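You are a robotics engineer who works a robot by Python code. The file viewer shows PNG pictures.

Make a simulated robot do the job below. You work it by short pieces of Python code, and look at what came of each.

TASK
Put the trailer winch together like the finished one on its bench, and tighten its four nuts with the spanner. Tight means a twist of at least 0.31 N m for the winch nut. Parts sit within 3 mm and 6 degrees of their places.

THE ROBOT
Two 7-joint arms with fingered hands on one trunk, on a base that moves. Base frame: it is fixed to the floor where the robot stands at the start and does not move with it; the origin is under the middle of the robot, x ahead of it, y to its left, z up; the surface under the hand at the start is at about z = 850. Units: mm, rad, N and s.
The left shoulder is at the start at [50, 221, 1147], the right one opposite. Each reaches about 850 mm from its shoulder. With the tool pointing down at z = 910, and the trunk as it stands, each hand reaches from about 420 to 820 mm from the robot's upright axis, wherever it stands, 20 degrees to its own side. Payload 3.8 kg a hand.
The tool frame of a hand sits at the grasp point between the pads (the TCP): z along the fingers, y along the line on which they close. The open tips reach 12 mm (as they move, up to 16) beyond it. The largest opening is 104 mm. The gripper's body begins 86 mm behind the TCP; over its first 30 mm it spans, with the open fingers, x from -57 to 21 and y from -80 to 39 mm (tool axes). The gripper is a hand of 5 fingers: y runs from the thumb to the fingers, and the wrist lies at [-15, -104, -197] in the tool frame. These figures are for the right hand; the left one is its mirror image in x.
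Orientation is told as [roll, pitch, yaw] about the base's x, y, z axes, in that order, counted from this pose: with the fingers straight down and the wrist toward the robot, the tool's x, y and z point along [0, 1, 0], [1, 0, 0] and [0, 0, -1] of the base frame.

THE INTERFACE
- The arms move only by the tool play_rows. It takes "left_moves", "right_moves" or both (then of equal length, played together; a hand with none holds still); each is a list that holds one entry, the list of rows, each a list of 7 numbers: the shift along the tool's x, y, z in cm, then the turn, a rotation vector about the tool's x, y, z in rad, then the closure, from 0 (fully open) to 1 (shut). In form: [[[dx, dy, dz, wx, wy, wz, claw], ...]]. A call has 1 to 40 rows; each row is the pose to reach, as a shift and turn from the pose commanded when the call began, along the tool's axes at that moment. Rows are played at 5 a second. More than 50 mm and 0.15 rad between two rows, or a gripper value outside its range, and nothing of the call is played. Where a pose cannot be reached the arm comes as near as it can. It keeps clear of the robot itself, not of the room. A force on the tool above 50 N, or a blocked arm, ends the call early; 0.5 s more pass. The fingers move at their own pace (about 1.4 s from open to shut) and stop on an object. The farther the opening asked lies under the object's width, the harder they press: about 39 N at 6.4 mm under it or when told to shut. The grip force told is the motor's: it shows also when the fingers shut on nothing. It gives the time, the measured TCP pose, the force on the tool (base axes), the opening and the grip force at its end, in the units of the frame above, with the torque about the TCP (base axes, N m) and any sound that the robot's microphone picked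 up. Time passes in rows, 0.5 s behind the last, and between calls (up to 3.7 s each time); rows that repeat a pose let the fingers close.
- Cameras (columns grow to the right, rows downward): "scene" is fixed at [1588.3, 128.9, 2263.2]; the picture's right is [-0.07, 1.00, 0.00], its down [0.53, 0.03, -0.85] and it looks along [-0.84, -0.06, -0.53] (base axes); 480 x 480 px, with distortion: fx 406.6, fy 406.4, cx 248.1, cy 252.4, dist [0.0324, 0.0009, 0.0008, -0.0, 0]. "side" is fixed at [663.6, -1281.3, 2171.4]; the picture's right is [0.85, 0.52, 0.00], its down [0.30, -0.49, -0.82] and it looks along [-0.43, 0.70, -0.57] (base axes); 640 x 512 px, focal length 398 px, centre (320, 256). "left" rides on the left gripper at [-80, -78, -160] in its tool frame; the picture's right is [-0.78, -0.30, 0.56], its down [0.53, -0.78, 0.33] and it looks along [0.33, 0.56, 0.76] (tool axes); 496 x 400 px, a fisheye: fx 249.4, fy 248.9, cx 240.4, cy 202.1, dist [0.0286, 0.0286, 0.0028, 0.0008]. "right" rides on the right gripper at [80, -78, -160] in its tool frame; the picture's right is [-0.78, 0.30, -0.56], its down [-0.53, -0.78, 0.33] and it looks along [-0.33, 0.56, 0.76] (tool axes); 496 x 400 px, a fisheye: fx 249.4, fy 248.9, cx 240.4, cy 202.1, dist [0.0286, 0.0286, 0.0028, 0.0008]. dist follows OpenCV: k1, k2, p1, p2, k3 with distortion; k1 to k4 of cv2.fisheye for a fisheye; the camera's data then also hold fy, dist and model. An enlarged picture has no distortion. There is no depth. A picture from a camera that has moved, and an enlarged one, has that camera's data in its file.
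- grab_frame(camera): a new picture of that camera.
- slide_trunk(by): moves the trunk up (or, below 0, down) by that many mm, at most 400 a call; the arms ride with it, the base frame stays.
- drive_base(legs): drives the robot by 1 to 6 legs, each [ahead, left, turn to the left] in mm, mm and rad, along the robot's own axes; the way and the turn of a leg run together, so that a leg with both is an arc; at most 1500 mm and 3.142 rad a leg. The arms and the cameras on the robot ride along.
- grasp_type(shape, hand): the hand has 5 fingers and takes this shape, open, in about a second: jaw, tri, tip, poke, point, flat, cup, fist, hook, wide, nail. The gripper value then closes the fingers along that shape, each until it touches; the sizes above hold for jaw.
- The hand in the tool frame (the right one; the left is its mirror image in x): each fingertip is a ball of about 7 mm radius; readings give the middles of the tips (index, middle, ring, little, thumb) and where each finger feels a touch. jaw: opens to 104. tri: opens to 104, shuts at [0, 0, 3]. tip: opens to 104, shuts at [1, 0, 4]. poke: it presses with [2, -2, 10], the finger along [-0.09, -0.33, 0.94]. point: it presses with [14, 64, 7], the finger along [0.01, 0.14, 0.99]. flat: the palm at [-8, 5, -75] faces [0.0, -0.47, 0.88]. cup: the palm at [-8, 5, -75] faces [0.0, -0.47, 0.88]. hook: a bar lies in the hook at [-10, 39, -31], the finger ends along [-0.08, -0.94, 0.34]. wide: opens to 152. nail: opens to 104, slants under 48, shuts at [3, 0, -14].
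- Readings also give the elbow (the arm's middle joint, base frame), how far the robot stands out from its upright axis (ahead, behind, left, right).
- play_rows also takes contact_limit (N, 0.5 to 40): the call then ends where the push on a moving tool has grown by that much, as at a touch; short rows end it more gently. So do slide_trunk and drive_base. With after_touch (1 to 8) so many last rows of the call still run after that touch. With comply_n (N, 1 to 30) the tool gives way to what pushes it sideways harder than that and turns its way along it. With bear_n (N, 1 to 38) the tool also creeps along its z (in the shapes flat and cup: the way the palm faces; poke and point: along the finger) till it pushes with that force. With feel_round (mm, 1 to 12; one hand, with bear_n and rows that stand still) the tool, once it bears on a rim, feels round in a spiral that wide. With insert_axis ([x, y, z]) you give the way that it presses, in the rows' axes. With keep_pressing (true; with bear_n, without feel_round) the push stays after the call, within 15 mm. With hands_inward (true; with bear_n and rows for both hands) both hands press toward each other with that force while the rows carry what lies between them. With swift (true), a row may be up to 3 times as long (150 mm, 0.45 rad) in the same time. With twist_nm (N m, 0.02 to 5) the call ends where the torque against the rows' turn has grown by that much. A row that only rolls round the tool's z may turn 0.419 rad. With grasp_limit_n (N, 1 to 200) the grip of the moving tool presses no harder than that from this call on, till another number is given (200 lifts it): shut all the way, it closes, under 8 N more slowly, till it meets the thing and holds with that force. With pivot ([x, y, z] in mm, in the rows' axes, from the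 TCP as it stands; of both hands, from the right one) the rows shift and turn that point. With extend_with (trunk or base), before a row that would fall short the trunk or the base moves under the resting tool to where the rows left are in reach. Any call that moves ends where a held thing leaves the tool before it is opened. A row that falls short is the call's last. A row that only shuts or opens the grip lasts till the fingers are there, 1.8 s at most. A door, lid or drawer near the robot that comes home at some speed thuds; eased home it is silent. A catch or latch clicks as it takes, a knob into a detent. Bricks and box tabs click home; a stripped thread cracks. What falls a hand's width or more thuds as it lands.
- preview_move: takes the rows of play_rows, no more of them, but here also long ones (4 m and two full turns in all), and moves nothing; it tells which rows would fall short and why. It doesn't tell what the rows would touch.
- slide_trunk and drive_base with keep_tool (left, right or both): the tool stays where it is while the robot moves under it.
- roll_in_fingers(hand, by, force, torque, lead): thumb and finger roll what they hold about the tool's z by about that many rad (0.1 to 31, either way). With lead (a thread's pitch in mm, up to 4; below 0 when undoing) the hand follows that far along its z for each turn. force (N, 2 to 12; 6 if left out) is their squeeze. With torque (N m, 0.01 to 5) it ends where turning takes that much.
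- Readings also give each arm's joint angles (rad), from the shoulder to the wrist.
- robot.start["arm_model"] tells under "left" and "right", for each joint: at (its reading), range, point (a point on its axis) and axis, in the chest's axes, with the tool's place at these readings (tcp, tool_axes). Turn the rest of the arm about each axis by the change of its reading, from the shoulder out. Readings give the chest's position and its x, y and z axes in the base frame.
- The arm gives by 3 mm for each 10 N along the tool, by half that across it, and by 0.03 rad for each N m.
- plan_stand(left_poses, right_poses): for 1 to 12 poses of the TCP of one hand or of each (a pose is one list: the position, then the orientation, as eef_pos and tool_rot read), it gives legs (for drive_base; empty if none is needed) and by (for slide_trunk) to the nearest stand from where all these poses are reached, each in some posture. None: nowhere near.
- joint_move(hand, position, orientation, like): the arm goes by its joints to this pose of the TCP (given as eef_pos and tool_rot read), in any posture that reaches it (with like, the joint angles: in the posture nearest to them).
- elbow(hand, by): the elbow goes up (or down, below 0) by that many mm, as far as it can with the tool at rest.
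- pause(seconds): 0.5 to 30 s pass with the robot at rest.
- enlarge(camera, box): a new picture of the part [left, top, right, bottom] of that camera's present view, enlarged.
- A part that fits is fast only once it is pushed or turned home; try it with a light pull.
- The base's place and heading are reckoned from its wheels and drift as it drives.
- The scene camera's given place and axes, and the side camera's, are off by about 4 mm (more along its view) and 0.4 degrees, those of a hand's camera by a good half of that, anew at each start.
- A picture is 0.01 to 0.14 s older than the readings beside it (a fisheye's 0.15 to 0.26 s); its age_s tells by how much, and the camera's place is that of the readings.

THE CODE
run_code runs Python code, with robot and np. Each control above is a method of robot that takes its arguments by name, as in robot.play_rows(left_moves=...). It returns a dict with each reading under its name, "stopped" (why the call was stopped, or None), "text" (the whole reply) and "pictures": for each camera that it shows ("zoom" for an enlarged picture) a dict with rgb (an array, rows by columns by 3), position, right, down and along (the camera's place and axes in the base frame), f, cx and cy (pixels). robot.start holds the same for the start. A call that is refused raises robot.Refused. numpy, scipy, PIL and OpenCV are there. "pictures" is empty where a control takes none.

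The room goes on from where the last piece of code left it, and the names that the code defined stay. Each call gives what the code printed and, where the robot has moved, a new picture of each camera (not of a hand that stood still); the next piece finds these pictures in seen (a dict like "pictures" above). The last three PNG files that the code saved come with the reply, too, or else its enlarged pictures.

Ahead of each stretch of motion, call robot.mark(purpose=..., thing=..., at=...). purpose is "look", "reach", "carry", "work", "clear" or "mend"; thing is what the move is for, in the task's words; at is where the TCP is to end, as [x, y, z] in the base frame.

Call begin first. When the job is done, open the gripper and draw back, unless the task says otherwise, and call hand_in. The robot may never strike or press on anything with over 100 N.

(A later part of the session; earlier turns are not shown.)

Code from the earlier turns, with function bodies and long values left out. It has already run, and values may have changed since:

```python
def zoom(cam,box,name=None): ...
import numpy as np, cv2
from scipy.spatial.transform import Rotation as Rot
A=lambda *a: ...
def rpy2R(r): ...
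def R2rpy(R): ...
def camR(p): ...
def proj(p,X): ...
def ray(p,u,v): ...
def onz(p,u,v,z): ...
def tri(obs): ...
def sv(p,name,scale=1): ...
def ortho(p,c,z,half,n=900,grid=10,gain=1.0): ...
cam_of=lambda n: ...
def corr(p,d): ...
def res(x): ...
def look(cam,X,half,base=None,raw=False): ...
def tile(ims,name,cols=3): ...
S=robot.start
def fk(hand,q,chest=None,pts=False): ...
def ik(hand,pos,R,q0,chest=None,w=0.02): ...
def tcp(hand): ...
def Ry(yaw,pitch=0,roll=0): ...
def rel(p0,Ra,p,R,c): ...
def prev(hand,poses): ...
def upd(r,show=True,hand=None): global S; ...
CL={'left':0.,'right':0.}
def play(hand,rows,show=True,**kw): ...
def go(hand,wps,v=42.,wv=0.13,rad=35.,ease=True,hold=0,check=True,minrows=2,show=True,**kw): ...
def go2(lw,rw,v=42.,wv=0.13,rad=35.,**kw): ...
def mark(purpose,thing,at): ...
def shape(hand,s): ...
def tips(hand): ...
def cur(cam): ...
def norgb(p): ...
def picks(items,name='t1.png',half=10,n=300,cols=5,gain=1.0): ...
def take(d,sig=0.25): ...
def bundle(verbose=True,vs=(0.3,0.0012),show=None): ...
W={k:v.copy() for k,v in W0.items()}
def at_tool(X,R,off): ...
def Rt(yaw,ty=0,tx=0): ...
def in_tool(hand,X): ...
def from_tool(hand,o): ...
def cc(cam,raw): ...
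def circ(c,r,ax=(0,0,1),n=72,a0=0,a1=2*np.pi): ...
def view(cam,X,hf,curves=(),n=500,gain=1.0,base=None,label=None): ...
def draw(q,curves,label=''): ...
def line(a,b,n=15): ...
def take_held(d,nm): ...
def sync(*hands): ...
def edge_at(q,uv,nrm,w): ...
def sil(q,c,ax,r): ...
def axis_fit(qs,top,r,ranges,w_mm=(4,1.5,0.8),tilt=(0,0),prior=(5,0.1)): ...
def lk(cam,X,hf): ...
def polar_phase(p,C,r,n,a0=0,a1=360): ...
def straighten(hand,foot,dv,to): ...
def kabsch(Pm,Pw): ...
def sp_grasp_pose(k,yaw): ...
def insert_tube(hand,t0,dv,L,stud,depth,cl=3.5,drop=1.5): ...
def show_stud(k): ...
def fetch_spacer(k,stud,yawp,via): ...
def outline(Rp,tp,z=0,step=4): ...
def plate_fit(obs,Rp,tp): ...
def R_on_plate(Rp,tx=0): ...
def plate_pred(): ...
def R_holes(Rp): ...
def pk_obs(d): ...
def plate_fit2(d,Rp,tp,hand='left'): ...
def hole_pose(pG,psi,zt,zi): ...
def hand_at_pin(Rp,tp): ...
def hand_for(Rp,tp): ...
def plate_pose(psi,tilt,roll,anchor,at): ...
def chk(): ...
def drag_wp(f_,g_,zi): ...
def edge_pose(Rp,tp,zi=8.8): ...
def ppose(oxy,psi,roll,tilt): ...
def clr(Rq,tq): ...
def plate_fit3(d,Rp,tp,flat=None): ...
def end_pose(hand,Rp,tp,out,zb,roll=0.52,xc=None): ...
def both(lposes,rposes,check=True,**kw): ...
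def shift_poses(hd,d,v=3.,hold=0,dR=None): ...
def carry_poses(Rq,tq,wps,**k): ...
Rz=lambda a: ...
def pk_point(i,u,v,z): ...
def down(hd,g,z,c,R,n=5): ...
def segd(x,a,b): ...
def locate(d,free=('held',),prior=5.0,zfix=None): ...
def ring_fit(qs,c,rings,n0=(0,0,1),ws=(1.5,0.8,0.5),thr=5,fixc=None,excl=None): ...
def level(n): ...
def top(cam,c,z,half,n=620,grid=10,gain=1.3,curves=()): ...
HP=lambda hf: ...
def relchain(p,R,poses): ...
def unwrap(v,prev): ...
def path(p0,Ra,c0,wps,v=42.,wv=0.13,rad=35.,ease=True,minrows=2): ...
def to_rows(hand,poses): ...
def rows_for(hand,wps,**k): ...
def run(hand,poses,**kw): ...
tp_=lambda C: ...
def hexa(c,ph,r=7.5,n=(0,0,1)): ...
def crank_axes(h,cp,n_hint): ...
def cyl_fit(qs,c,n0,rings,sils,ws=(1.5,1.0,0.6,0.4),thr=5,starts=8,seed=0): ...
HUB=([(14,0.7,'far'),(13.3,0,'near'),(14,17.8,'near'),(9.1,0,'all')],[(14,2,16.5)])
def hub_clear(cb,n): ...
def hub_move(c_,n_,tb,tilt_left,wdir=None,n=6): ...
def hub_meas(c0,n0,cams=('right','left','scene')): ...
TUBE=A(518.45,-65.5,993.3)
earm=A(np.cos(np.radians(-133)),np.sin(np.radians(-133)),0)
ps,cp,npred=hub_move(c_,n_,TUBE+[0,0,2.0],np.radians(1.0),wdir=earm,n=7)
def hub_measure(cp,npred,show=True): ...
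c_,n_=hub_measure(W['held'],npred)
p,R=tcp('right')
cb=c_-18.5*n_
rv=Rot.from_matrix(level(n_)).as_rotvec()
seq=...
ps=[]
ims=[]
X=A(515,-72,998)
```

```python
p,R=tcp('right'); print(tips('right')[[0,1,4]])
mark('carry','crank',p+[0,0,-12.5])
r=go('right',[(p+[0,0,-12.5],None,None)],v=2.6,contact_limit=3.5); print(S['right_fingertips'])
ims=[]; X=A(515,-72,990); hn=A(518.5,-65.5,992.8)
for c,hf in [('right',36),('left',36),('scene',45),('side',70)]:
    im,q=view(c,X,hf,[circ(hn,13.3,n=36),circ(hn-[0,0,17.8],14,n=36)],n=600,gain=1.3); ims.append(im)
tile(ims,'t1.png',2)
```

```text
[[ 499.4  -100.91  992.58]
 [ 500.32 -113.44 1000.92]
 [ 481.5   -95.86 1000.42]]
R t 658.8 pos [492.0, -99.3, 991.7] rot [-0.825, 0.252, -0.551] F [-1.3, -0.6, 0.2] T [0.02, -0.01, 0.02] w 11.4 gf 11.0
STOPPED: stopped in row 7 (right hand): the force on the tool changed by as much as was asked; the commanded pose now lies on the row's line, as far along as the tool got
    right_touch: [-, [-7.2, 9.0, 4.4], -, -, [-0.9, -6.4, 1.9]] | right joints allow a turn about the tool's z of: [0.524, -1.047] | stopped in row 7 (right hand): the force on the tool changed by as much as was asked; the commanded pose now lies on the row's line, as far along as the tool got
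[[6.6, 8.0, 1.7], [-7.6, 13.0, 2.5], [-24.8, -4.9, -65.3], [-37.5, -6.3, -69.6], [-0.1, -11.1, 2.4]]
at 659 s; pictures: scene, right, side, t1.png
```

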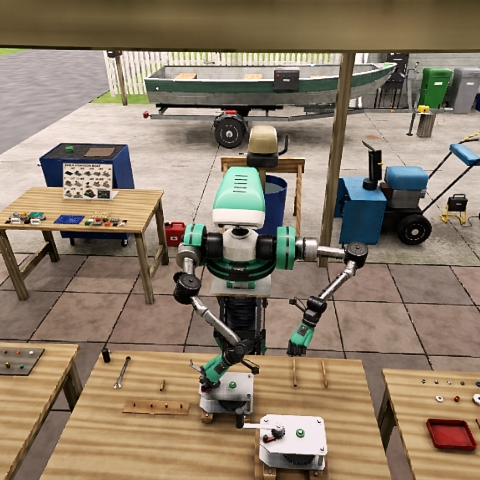

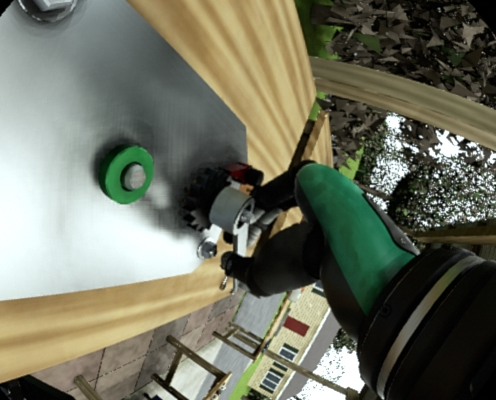

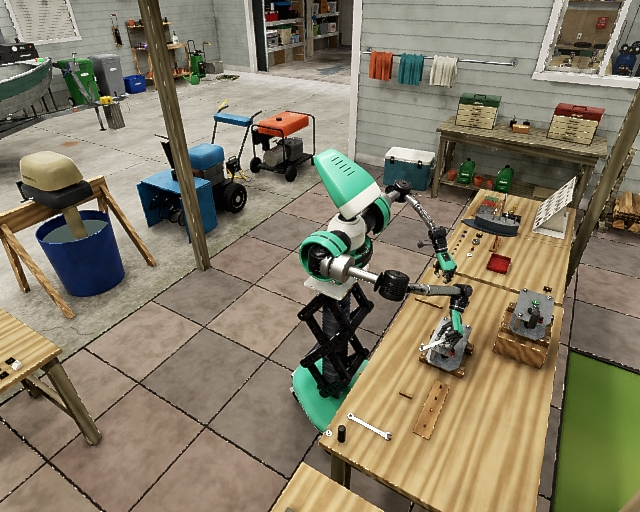

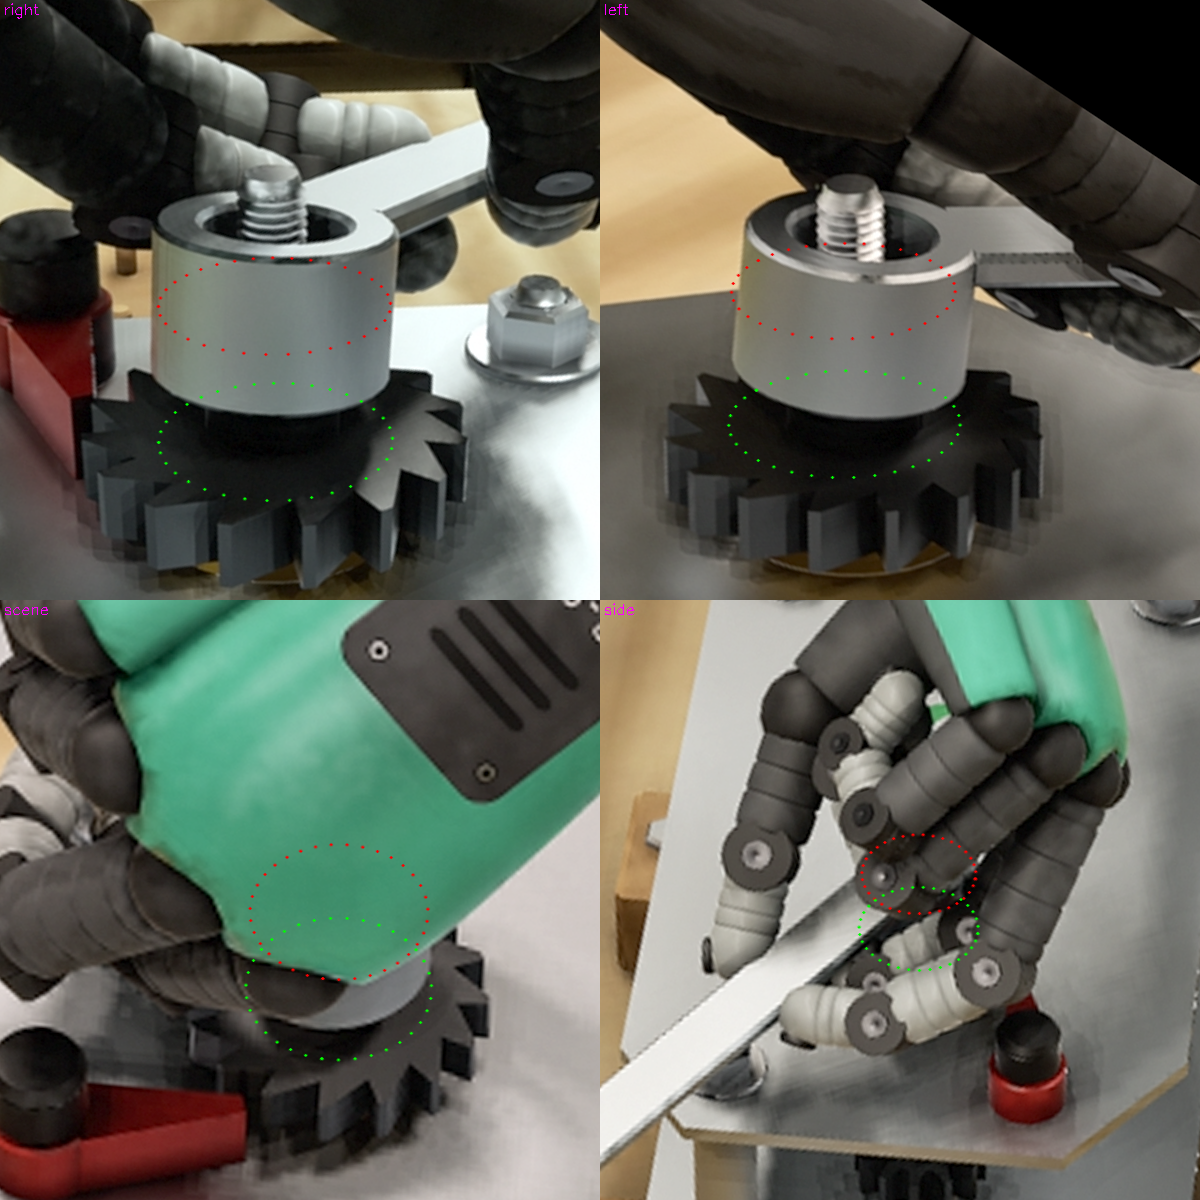

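```python
qq={c:view(c,X,hf,[],n=600,gain=1.3)[1] for c,hf in [('right',36),('left',36),('side',70)]}
print('index PIP',tri([(qq['right'],130,228),(qq['side'],367,330)]))
print('cap top',tri([(qq['right'],40,235),(qq['side'],428,432)]))
print('index DIP',tri([(qq['left'],415,300),(qq['side'],273,383)]))
p,R=tcp('right'); print(R)
```

```text
index PIP (array([533.83, -84.99, 994.92]), array([1.58, 1.58]))
cap top (array([ 549.09, -107.01,  985.5 ]), array([0.06, 0.06]))
index DIP (array([511.96, -92.39, 982.94]), array([0.81, 0.81]))
[[ 0.2   0.83 -0.53]
 [ 0.67 -0.51 -0.54]
 [-0.71 -0.25 -0.66]]
at 659 s; pictures: 2066_zoom.png, 2068_zoom.png, 2069_zoom.png
```

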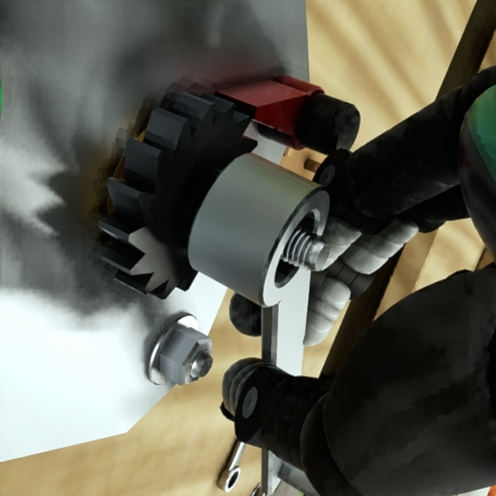

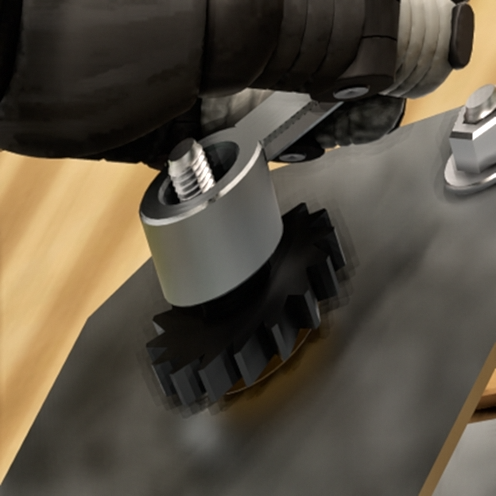

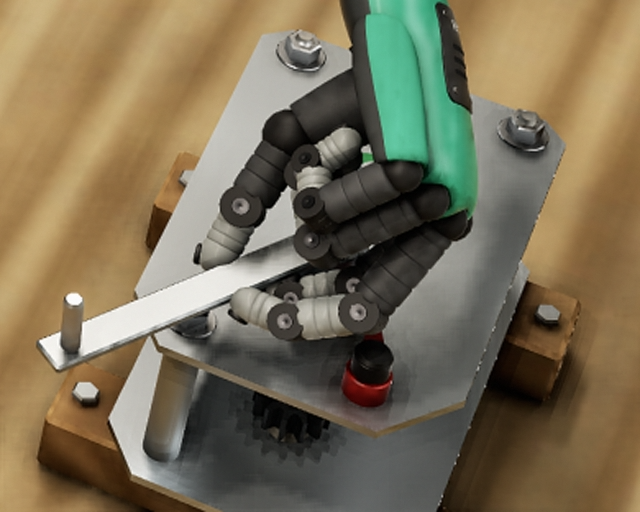

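```python
p,R=tcp('right'); piv=p+R@A(-3,1,3)
Rv=Ry(-0.62); rv=Rot.from_matrix(Rv@R.T).as_rotvec()
def rot_about(s,up,c):
    L=Rot.from_rotvec(rv*s).as_matrix(); return (piv+L@(p-piv)+[0,0,up],L@R,c)
c3=1-36/104
ps=[rot_about(0.0,1.0,1-22/104),rot_about(0.05,1.5,1-30/104),rot_about(0.15,2,c3),rot_about(0.28,4,c3),rot_about(0.42,10,c3)]
mark('clear','crank',[470,-130,1060])
r=run('right',ps,contact_limit=6); print(S['right_fingertips'])
ims=[]; X=A(510,-80,995)
for c,hf in [('right',45),('left',45),('side',70)]:
    im,q=view(c,X,hf,[],n=520,gain=1.3); ims.append(im)
tile(ims,'t1.png',3)
```

```text
R t 660.3 pos [492.0, -100.4, 1000.6] rot [-0.479, 0.144, -0.551] F [-0.3, -0.9, 0.1] T [0.0, 0.0, 0.0] w 36.9 gf 0.0
    right joints allow a turn about the tool's z of: [1.047, -1.222]
[[7.8, 24.9, 3.8], [-7.9, 25.3, 3.2], [-24.9, -6.5, -57.4], [-36.5, -8.2, -62.9], [0.4, -26.1, 2.7]]
at 660 s; pictures: scene, right, side, t1.png
```

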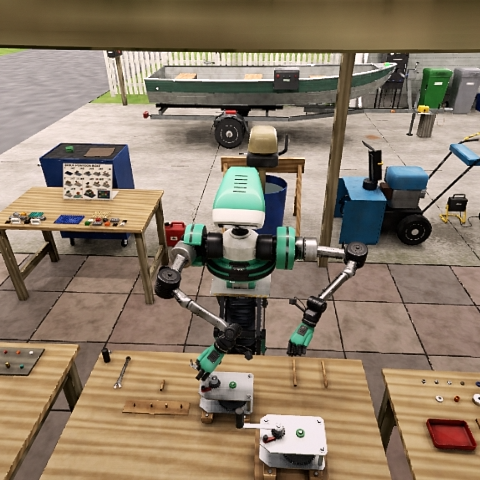

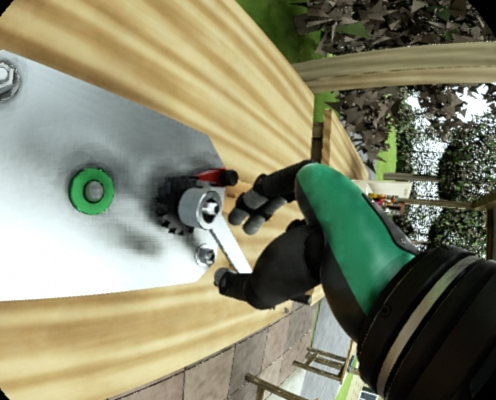

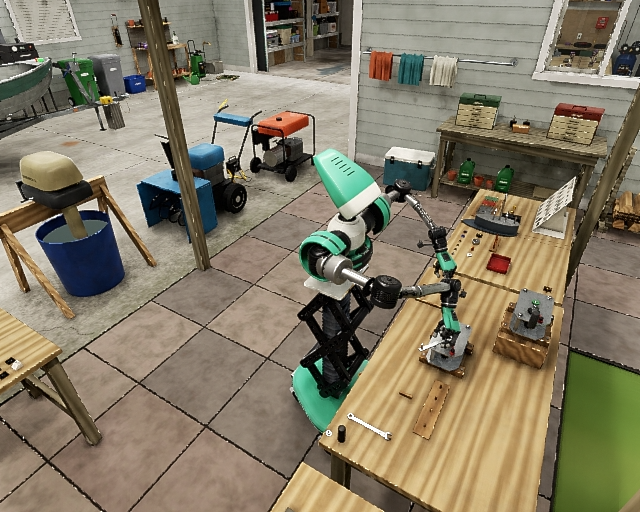

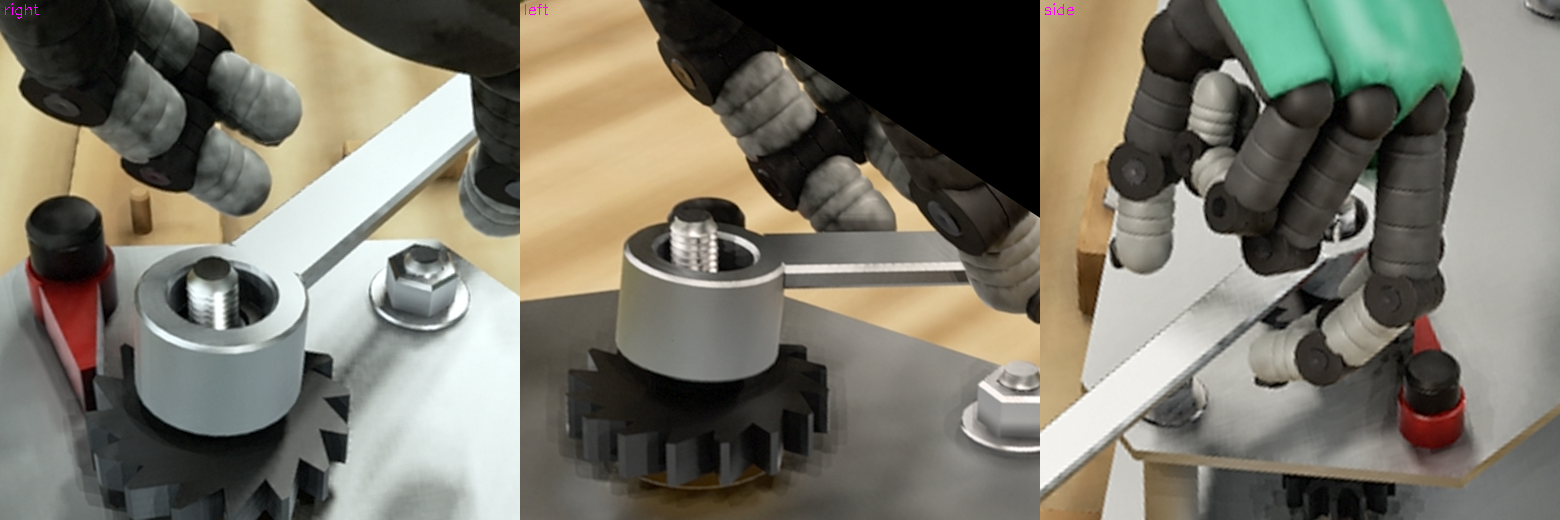

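```python
pr,Rr=tcp('right'); pl,Rl=tcp('left')
RD=Ry(-1.57); nD=A(270.7,-587.7,859.4); tD=A(nD[0],nD[1],955)-RD@A(2.6,0,0)
rp=path(pr,Rr,CL['right'],[(A(488,-112,1065),Ry(-0.62,0.05,-0.15),CL['right']),(A(400,-330,1060),Ry(-1.05),CL['right']),(tD+[0,0,45],RD,CL['right']),(tD,RD,CL['right'])],v=42,rad=[40,80,35])
RL=Ry(-0.7); tL=A(518.6,-65.4,1003)-RL@A(-2.8,-0.3,0); cL=1-16/104
lp=[(pl,Rl,CL['left'])]*7+path(pl,Rl,CL['left'],[(tL+[-10,25,32],RL,cL),(tL+[0,0,14],RL,cL),(tL,RL,cL)],v=38,rad=[25,8])
print(len(lp),len(rp))
mark('reach','crank',tL)
r=both(lp+[lp[-1]],rp)
print(S['left_fingertips'])
T=tips('left'); ims=[]
for c,hf in [('left',36),('scene',36),('side',36)]:
    im,q=view(c,A(518.5,-65.5,1003),hf,[],n=520,gain=1.3)
    ims.append(draw(q,[circ(T[i],7,ax=T[i]-q['position'],n=36) for i in (0,4)]+[circ(W['pin'],3,n=16)],c))
tile(ims,'t1.png',3); print(T[[0,4]],T[[0,4]].mean(0))
```

```text
19 18
L t 665.0 pos [520.1, -62.0, 1002.1] rot [-0.002, 0.0, -0.7] F [0.7, -0.2, 0.2] T [-0.05, -0.02, -0.02] w 17.8 gf 0.0
R t 665.0 pos [267.2, -587.5, 957.8] rot [-0.004, -0.004, -1.572] F [0.2, -0.3, -0.2] T [0.01, 0.02, 0.0] w 36.8 gf 0.0
    left joints allow a turn about the tool's z of: [1.396, -1.745] | right joints allow a turn about the tool's z of: [4.712, -1.222]
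[[-2.4, 15.6, -13.1], [8.7, -4.1, -46.3], [25.4, -7.1, -55.3], [35.6, -8.0, -62.3], [-2.6, -16.0, -14.3]]
[[ 530.5   -73.87 1015.2 ]
 [ 506.21  -53.66 1016.41]] [ 518.35  -63.76 1015.8 ]
at 665 s; pictures: scene, right, left, side, t1.png
```

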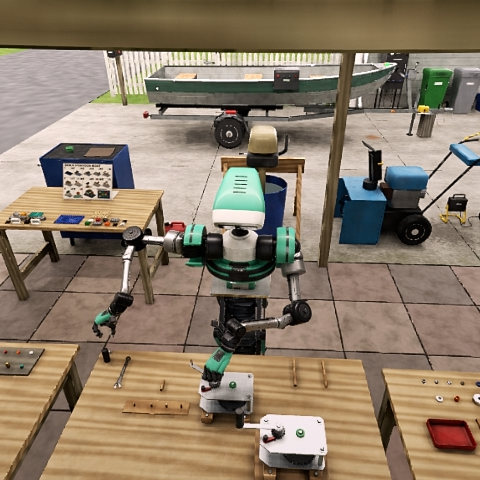

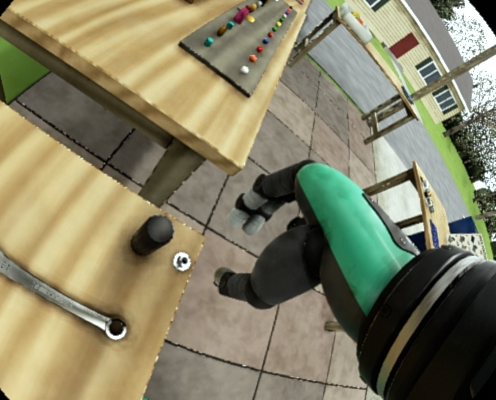

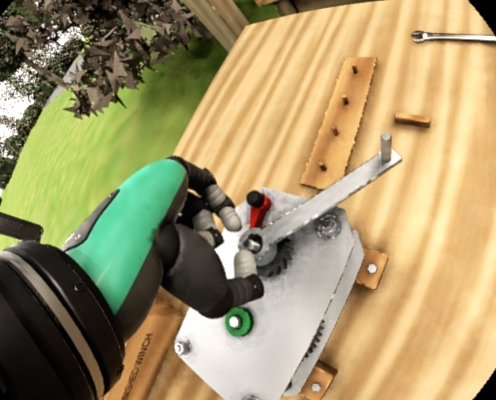

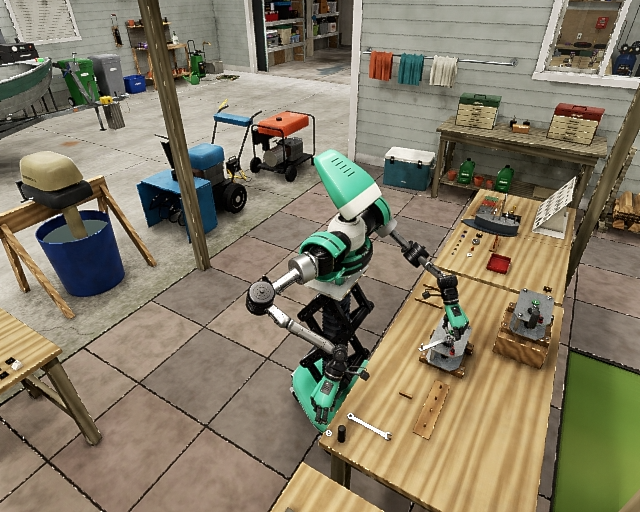

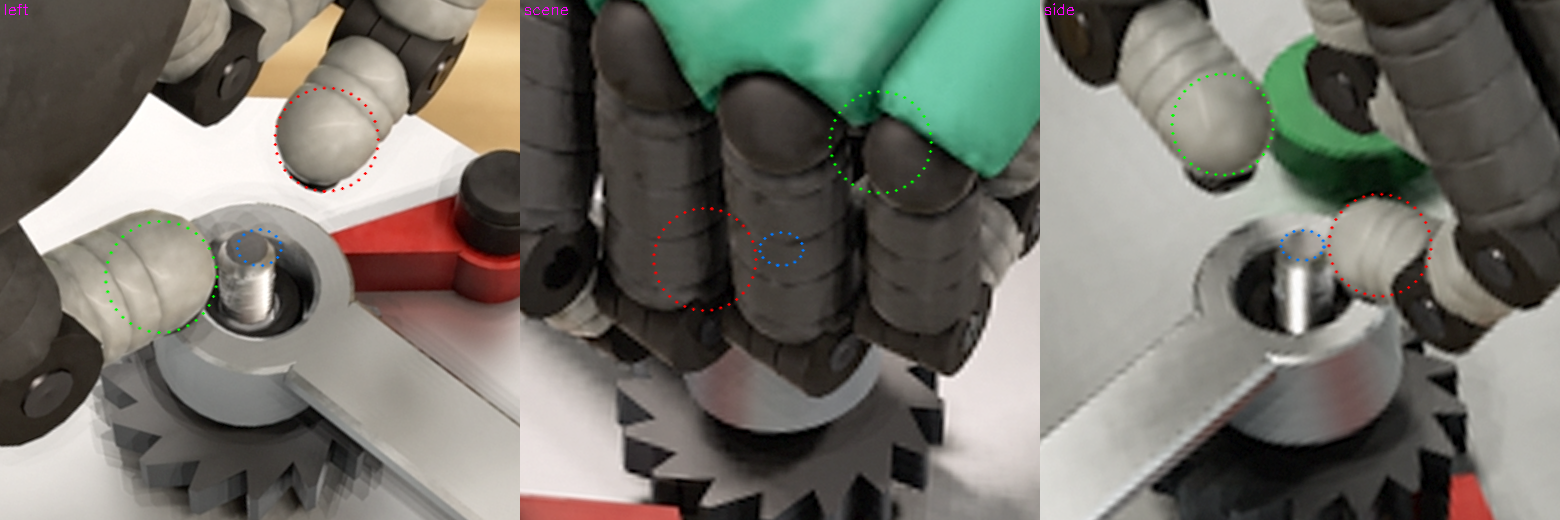

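```python
p,R=tcp('left'); cL=1-13/104
mark('work','crank',p+[0.8,-0.3,-16])
r=go('left',[(p+[0.8,-0.3,-5],None,cL),(p+[0.8,-0.3,-19],None,cL)],v=3,rad=1,contact_limit=10)
print(S['left_fingertips'])
ims=[]; hn=A(518.5,-65.5,992.8)
for c,hf in [('left',32),('scene',32),('side',32)]:
    im,q=view(c,hn-[0,0,4],hf,[circ(hn,13.3,n=36),circ(hn-[0,0,17.8],14,n=36)],n=520,gain=1.3); ims.append(im)
tile(ims,'t1.png',3)
```

```text
L t 667.1 pos [521.4, -64.6, 985.4] rot [-0.002, -0.001, -0.698] F [0.2, 0.3, 4.8] T [-0.05, 0.0, 0.02] w 13.7 gf 0.1
    left_touch: [[-6.1, 12.0, -7.7], -, -, -, [-0.4, -11.8, -8.1]] | left joints allow a turn about the tool's z of: [1.396, -1.745]
[[-2.7, 12.4, -14.0], [8.7, -4.1, -46.3], [25.4, -7.1, -55.3], [35.6, -8.0, -62.3], [-2.1, -15.1, -14.9]]
at 667 s; pictures: scene, left, side, t1.png
```

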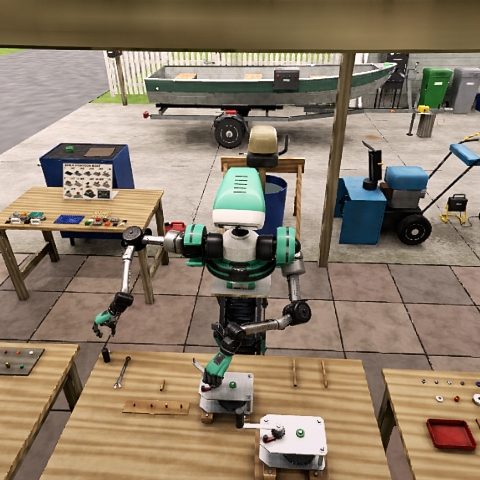

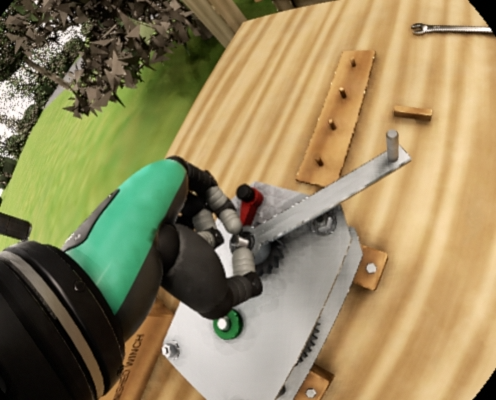

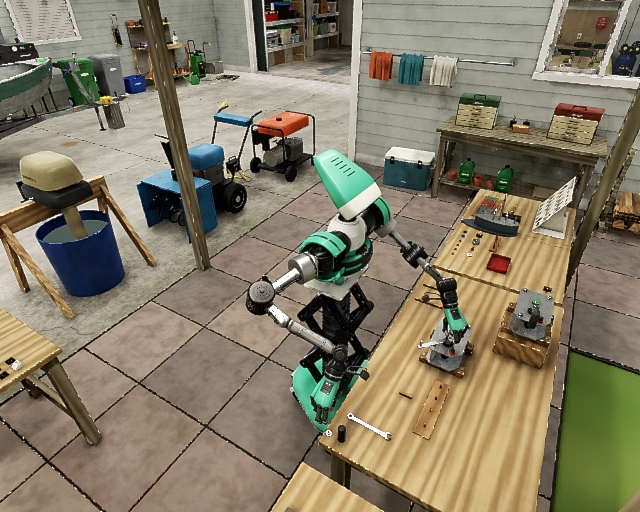

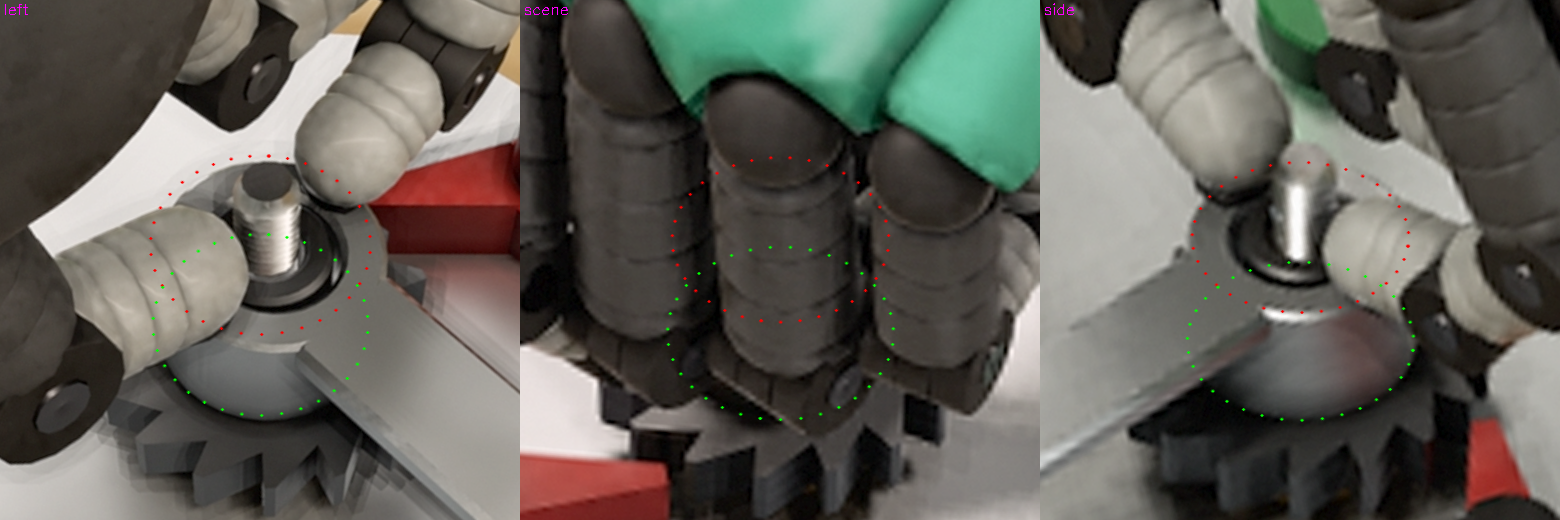

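```python
shape('right','nail')
pr,Rr=tcp('right'); pl,Rl=tcp('left')
im=top('right',(nD[0]+20,nD[1]),851.3,60,n=600,curves=[circ([nD[0],nD[1],851.3],10.45),circ([319.4,-583.8,849.7],13)])
sv(im,'t1.png')
```

```text
right nail [[1.7, 57.7, 1.9], [-9.3, -4.2, -44.3], [-24.9, -6.7, -55.3], [-36.1, -8.7, -62.0], [0.8, -58.6, 2.3]] 96.0
at 668 s; pictures: scene, right, side, t1.png
```

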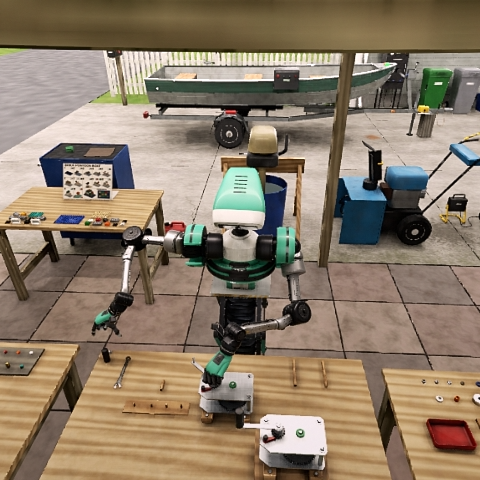

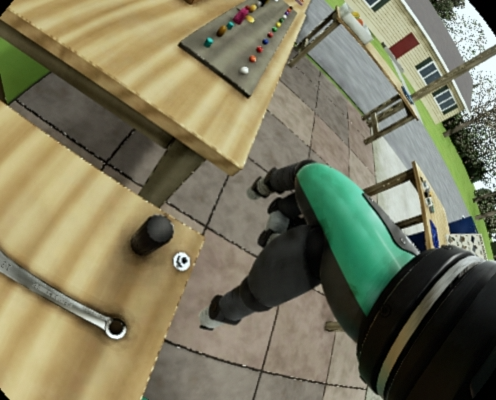

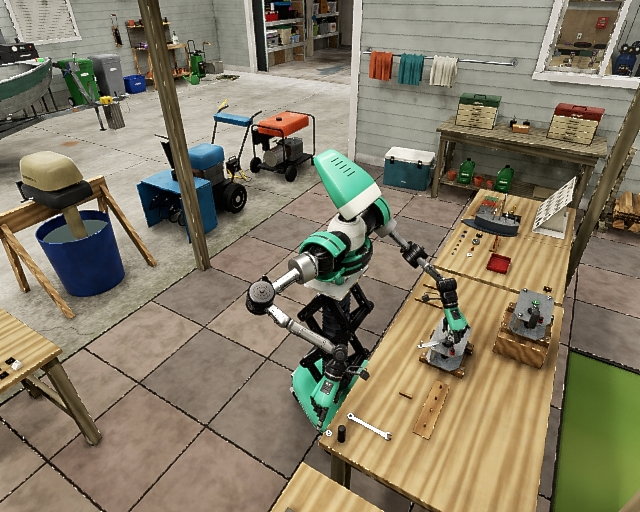

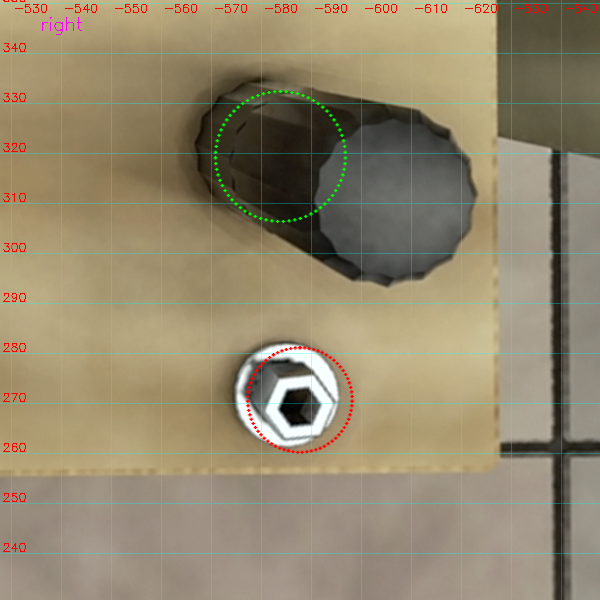

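```python
pr,Rr=tcp('right'); pl,Rl=tcp('left'); c1=1-26/104
tg=A(271.5,-585.8,857)-RD@A(2.6,-0.6,0)
rp=path(pr,Rr,0.,[(tg+[0,0,45],RD,c1),(tg,RD,c1)],v=15,rad=10)
lp=path(pl,Rl,CL['left'],[(pl+[0,0,45],Rl,CL['left']),(A(400,232,1020),Ry(-0.82),CL['left'])],v=40,rad=22)
print(len(lp),len(rp))
mark('reach','fourth nut',tg)
r=both(lp,rp+[rp[-1]])
print(S['right_fingertips'])
im=top('right',(271.5,-585.8),851.3,36,n=600,curves=[circ([271.5,-585.8,851.3],10.45)])
im2,q=view('side',A(285,-585.8,880),70,[circ([270.7,-587.7,851.3],10.45,n=36)],n=600)
tile([im,im2],'t1.png',2); p,R=tcp('right'); print(p+R@A(2.6,-0.6,0))
```

```text
11 9
L t 671.1 pos [400.9, 233.2, 1018.6] rot [0.006, 0.001, -0.825] F [0.4, 0.0, 0.3] T [0.0, -0.02, 0.0] w 13.7 gf 0.1
R t 671.1 pos [268.9, -585.9, 855.8] rot [0.003, -0.001, -1.57] F [0.4, -0.2, 0.9] T [-0.01, 0.0, 0.0] w 26.6 gf 0.1
    left joints allow a turn about the tool's z of: [3.142, -1.571] | right joints allow a turn about the tool's z of: [6.283, -1.92]
[[2.0, 19.5, -14.1], [-8.7, -4.2, -46.9], [-24.4, -7.2, -54.9], [-36.3, -8.1, -61.8], [1.9, -21.2, -15.6]]
[ 271.5  -585.3   855.81]
at 671 s; pictures: scene, right, left, side, t1.png
```

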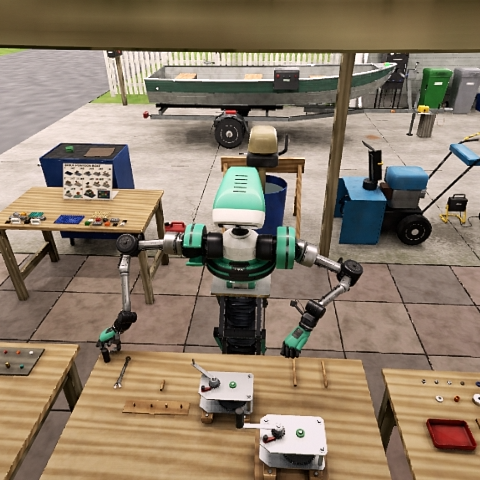

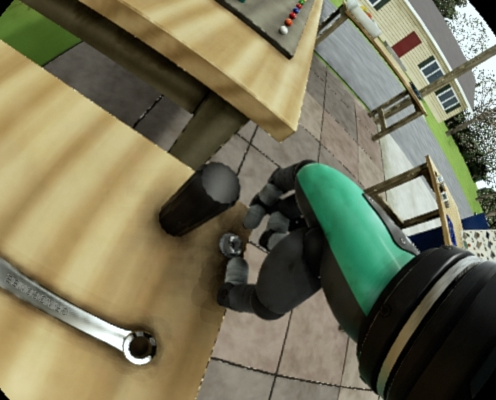

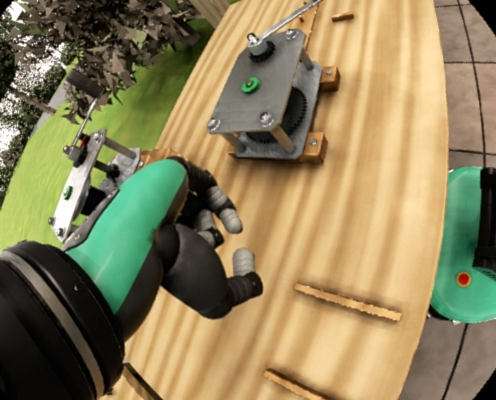

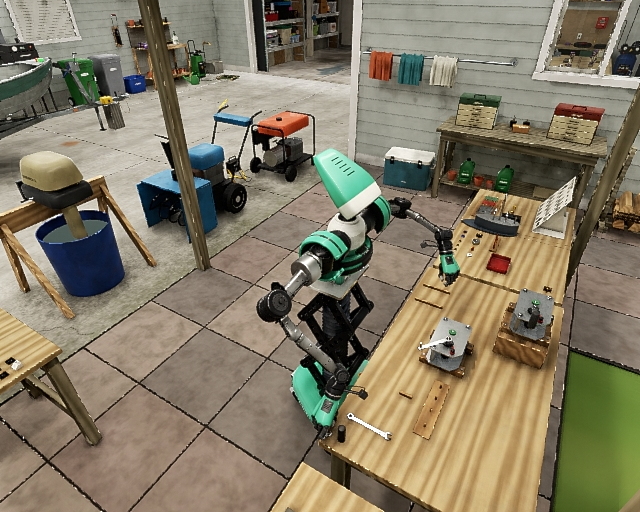

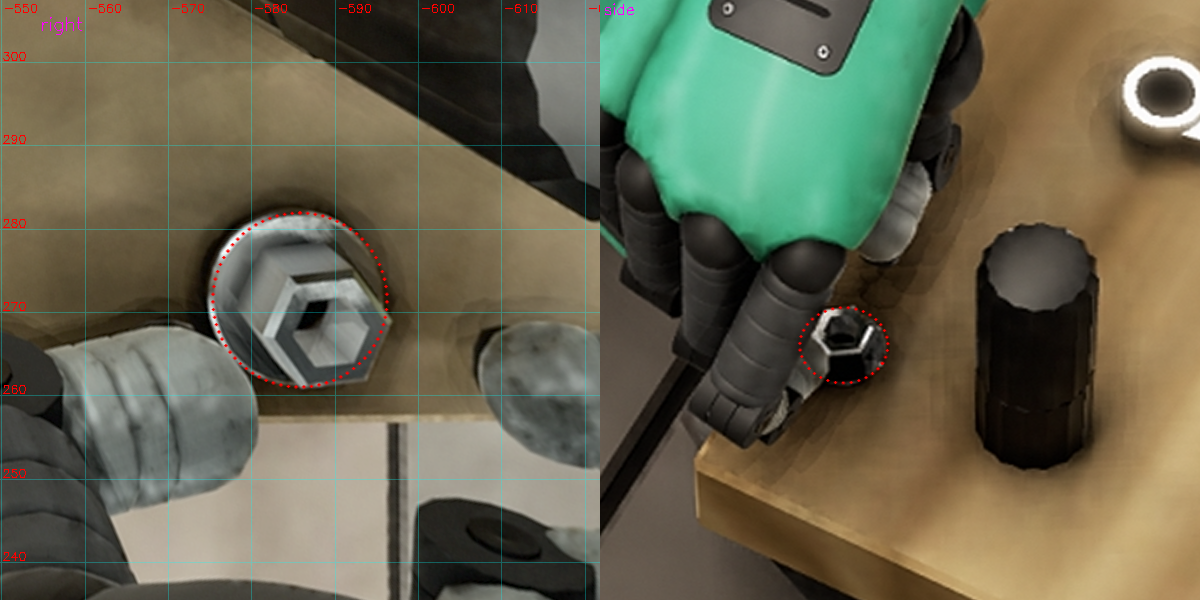

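```python
p,R=tcp('right'); t=A(p[0]+0.0,p[1]-0.1,0)
mark('reach','fourth nut',t+[0,0,843])
r=go('right',[(t+[0,0,840.5],None,None)],v=3.5,contact_limit=3)
print(S['right_fingertips'])
im=top('right',(271.5,-585.5),851.3,30,n=500,curves=[circ([271.5,-585.5,851.3],10.45)])
ok=r['stopped'] is not None and tcp('right')[0][2]<845
if ok:
    r=play('right',[[0,0,0,0,0,0,1.0]]*3,grasp_limit_n=5,bear_n=3)
    print(S['right_fingertips'])
    pr,Rr=tcp('right')
    mark('carry','fourth nut',pr+[0,0,24])
    r=go('right',[(pr+[0,0,24],None,None)],v=8,hold=1)
    print(S['right_fingertips'])
    p2,R2=tcp('right'); oC=A(2.5,-0.8,-15.6); hn=p2+R2@oC; W['held']=hn
    ims=[im]
    for c in ['right','side']:
        im,q=view(c,hn-[0,0,6],24,[circ(hn-[0,0,8.1],10.45,n=36),circ(hn,7,n=24)],n=500,gain=1.3); ims.append(im)
    tile(ims,'t1.png',3); print(hn)
else: sv(im,'t1.png')
```

```text
R t 673.4 pos [269.8, -585.7, 842.5] rot [0.003, -0.001, -1.57] F [0.0, -0.3, 2.2] T [-0.01, -0.02, 0.01] w 27.0 gf 0.1
STOPPED: stopped in row 7 (right hand): the force on the tool changed by as much as was asked; the commanded pose now lies on the row's line, as far along as the tool got
    right_touch: [[5.9, 15.9, -7.8], -, -, -, -] | right joints allow a turn about the tool's z of: [6.283, -1.745] | stopped in row 7 (right hand): the force on the tool changed by as much as was asked; the commanded pose now lies on the row's line, as far along as the tool got
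[[2.0, 19.5, -14.1], [-8.7, -4.2, -46.9], [-24.4, -7.2, -54.9], [-36.3, -8.1, -61.8], [1.9, -21.2, -15.6]]
R t 674.6 pos [269.1, -584.7, 843.5] rot [0.003, -0.001, -1.57] F [-1.4, 0.3, 2.0] T [0.0, -0.03, 0.01] w 15.1 gf 5.4
    left_mean force: [0.25, 0.06, 0.27] | right_mean force: [-0.14, -0.53, 2.57] | right_touch: [[2.5, 11.1, -7.6], -, -, -, [0.6, -10.9, -7.8]] | right joints allow a turn about the tool's z of: [6.283, -1.745]
[[3.0, 13.6, -14.6], [-9.1, -3.9, -50.1], [-25.6, -6.6, -59.3], [-36.1, -7.8, -65.0], [2.7, -16.7, -15.8]]
R t 676.0 pos [269.4, -586.0, 865.3] rot [0.003, 0.0, -1.57] F [0.3, -0.4, -0.4] T [0.01, 0.01, 0.02] w 14.5 gf 4.9
    right_touch: [[1.4, 8.8, -6.3], -, -, -, [0.8, -11.0, -7.1]] | right joints allow a turn about the tool's z of: [6.283, -2.618]
[[3.0, 13.6, -14.6], [-8.8, -2.5, -57.2], [-24.8, -6.3, -64.0], [-36.9, -6.4, -69.5], [2.7, -16.7, -15.8]]
[ 271.85 -585.2   880.91]
at 676 s; pictures: scene, right, side, t1.png
```

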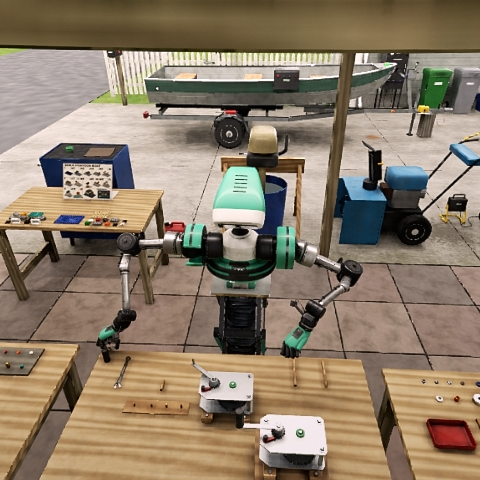

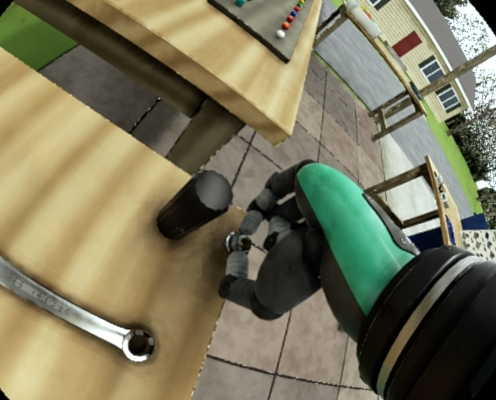

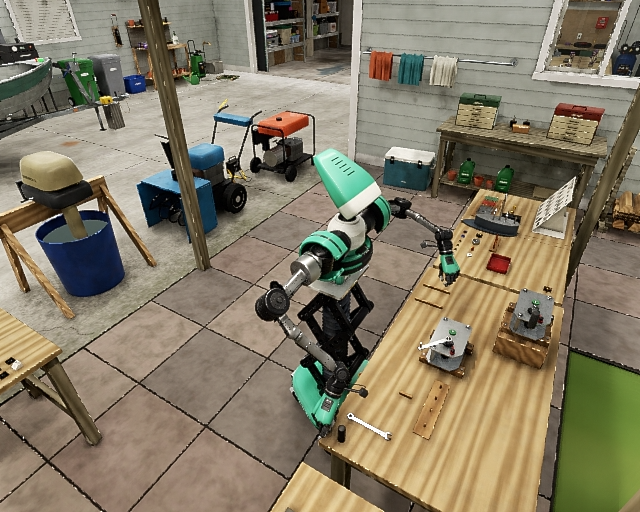

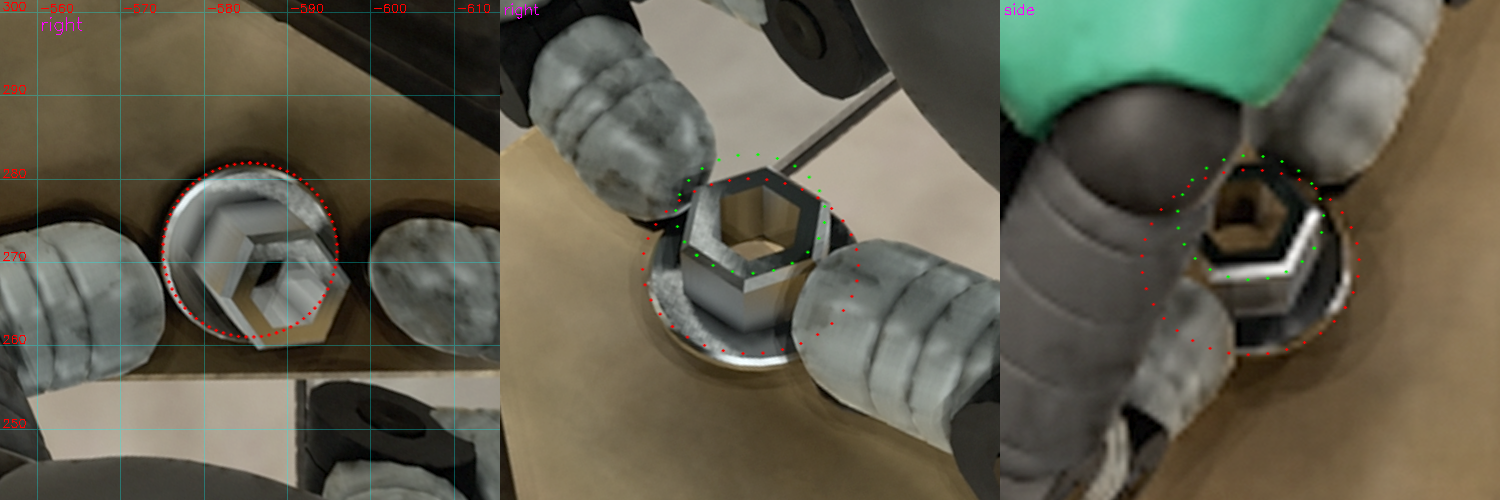

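```python
pr,Rr=tcp('right'); oC=A(2.6,-1.2,-15.0)
Rn=Ry(-0.75)
tg=W['pin']+[0,0,14.0]-Rn@oC
mark('carry','fourth nut',tg)
r=go('right',[(A(268,-575,965),Rr,None),(A(400,-300,1050),Ry(-1.15),None),(tg+[-4,-6,38],Rn,None),(tg+[0,0,12],Rn,None),(tg,Rn,None)],v=36,rad=[45,90,25,6],hold=1)
p2,R2=tcp('right'); W['held']=p2+R2@oC; print(S['right_joint angles'])
picks([('right','held',14),('left','held',14),('side','held',14),('scene','held',14),('right','sFL',10),('right','axle',10),('right','sNL',10),('right','b2',10),('left','sFL',10),('left','axle',10),('left','sNL',10),('left','sNR',10)],gain=1.2,n=360,cols=4)
```

```text
R t 680.8 pos [518.1, -67.9, 1005.6] rot [0.002, 0.004, -0.747] F [0.2, 0.4, 0.7] T [0.02, 0.0, -0.02] w 14.4 gf 4.6
    right_touch: [[1.7, 9.0, -7.3], -, -, -, [0.9, -10.4, -7.1]] | right joints allow a turn about the tool's z of: [1.571, -1.571]
[1.571, 0.38, -1.768, 1.614, -2.187, 1.642, -1.11]
at 681 s; pictures: scene, right, side, t1.png
```

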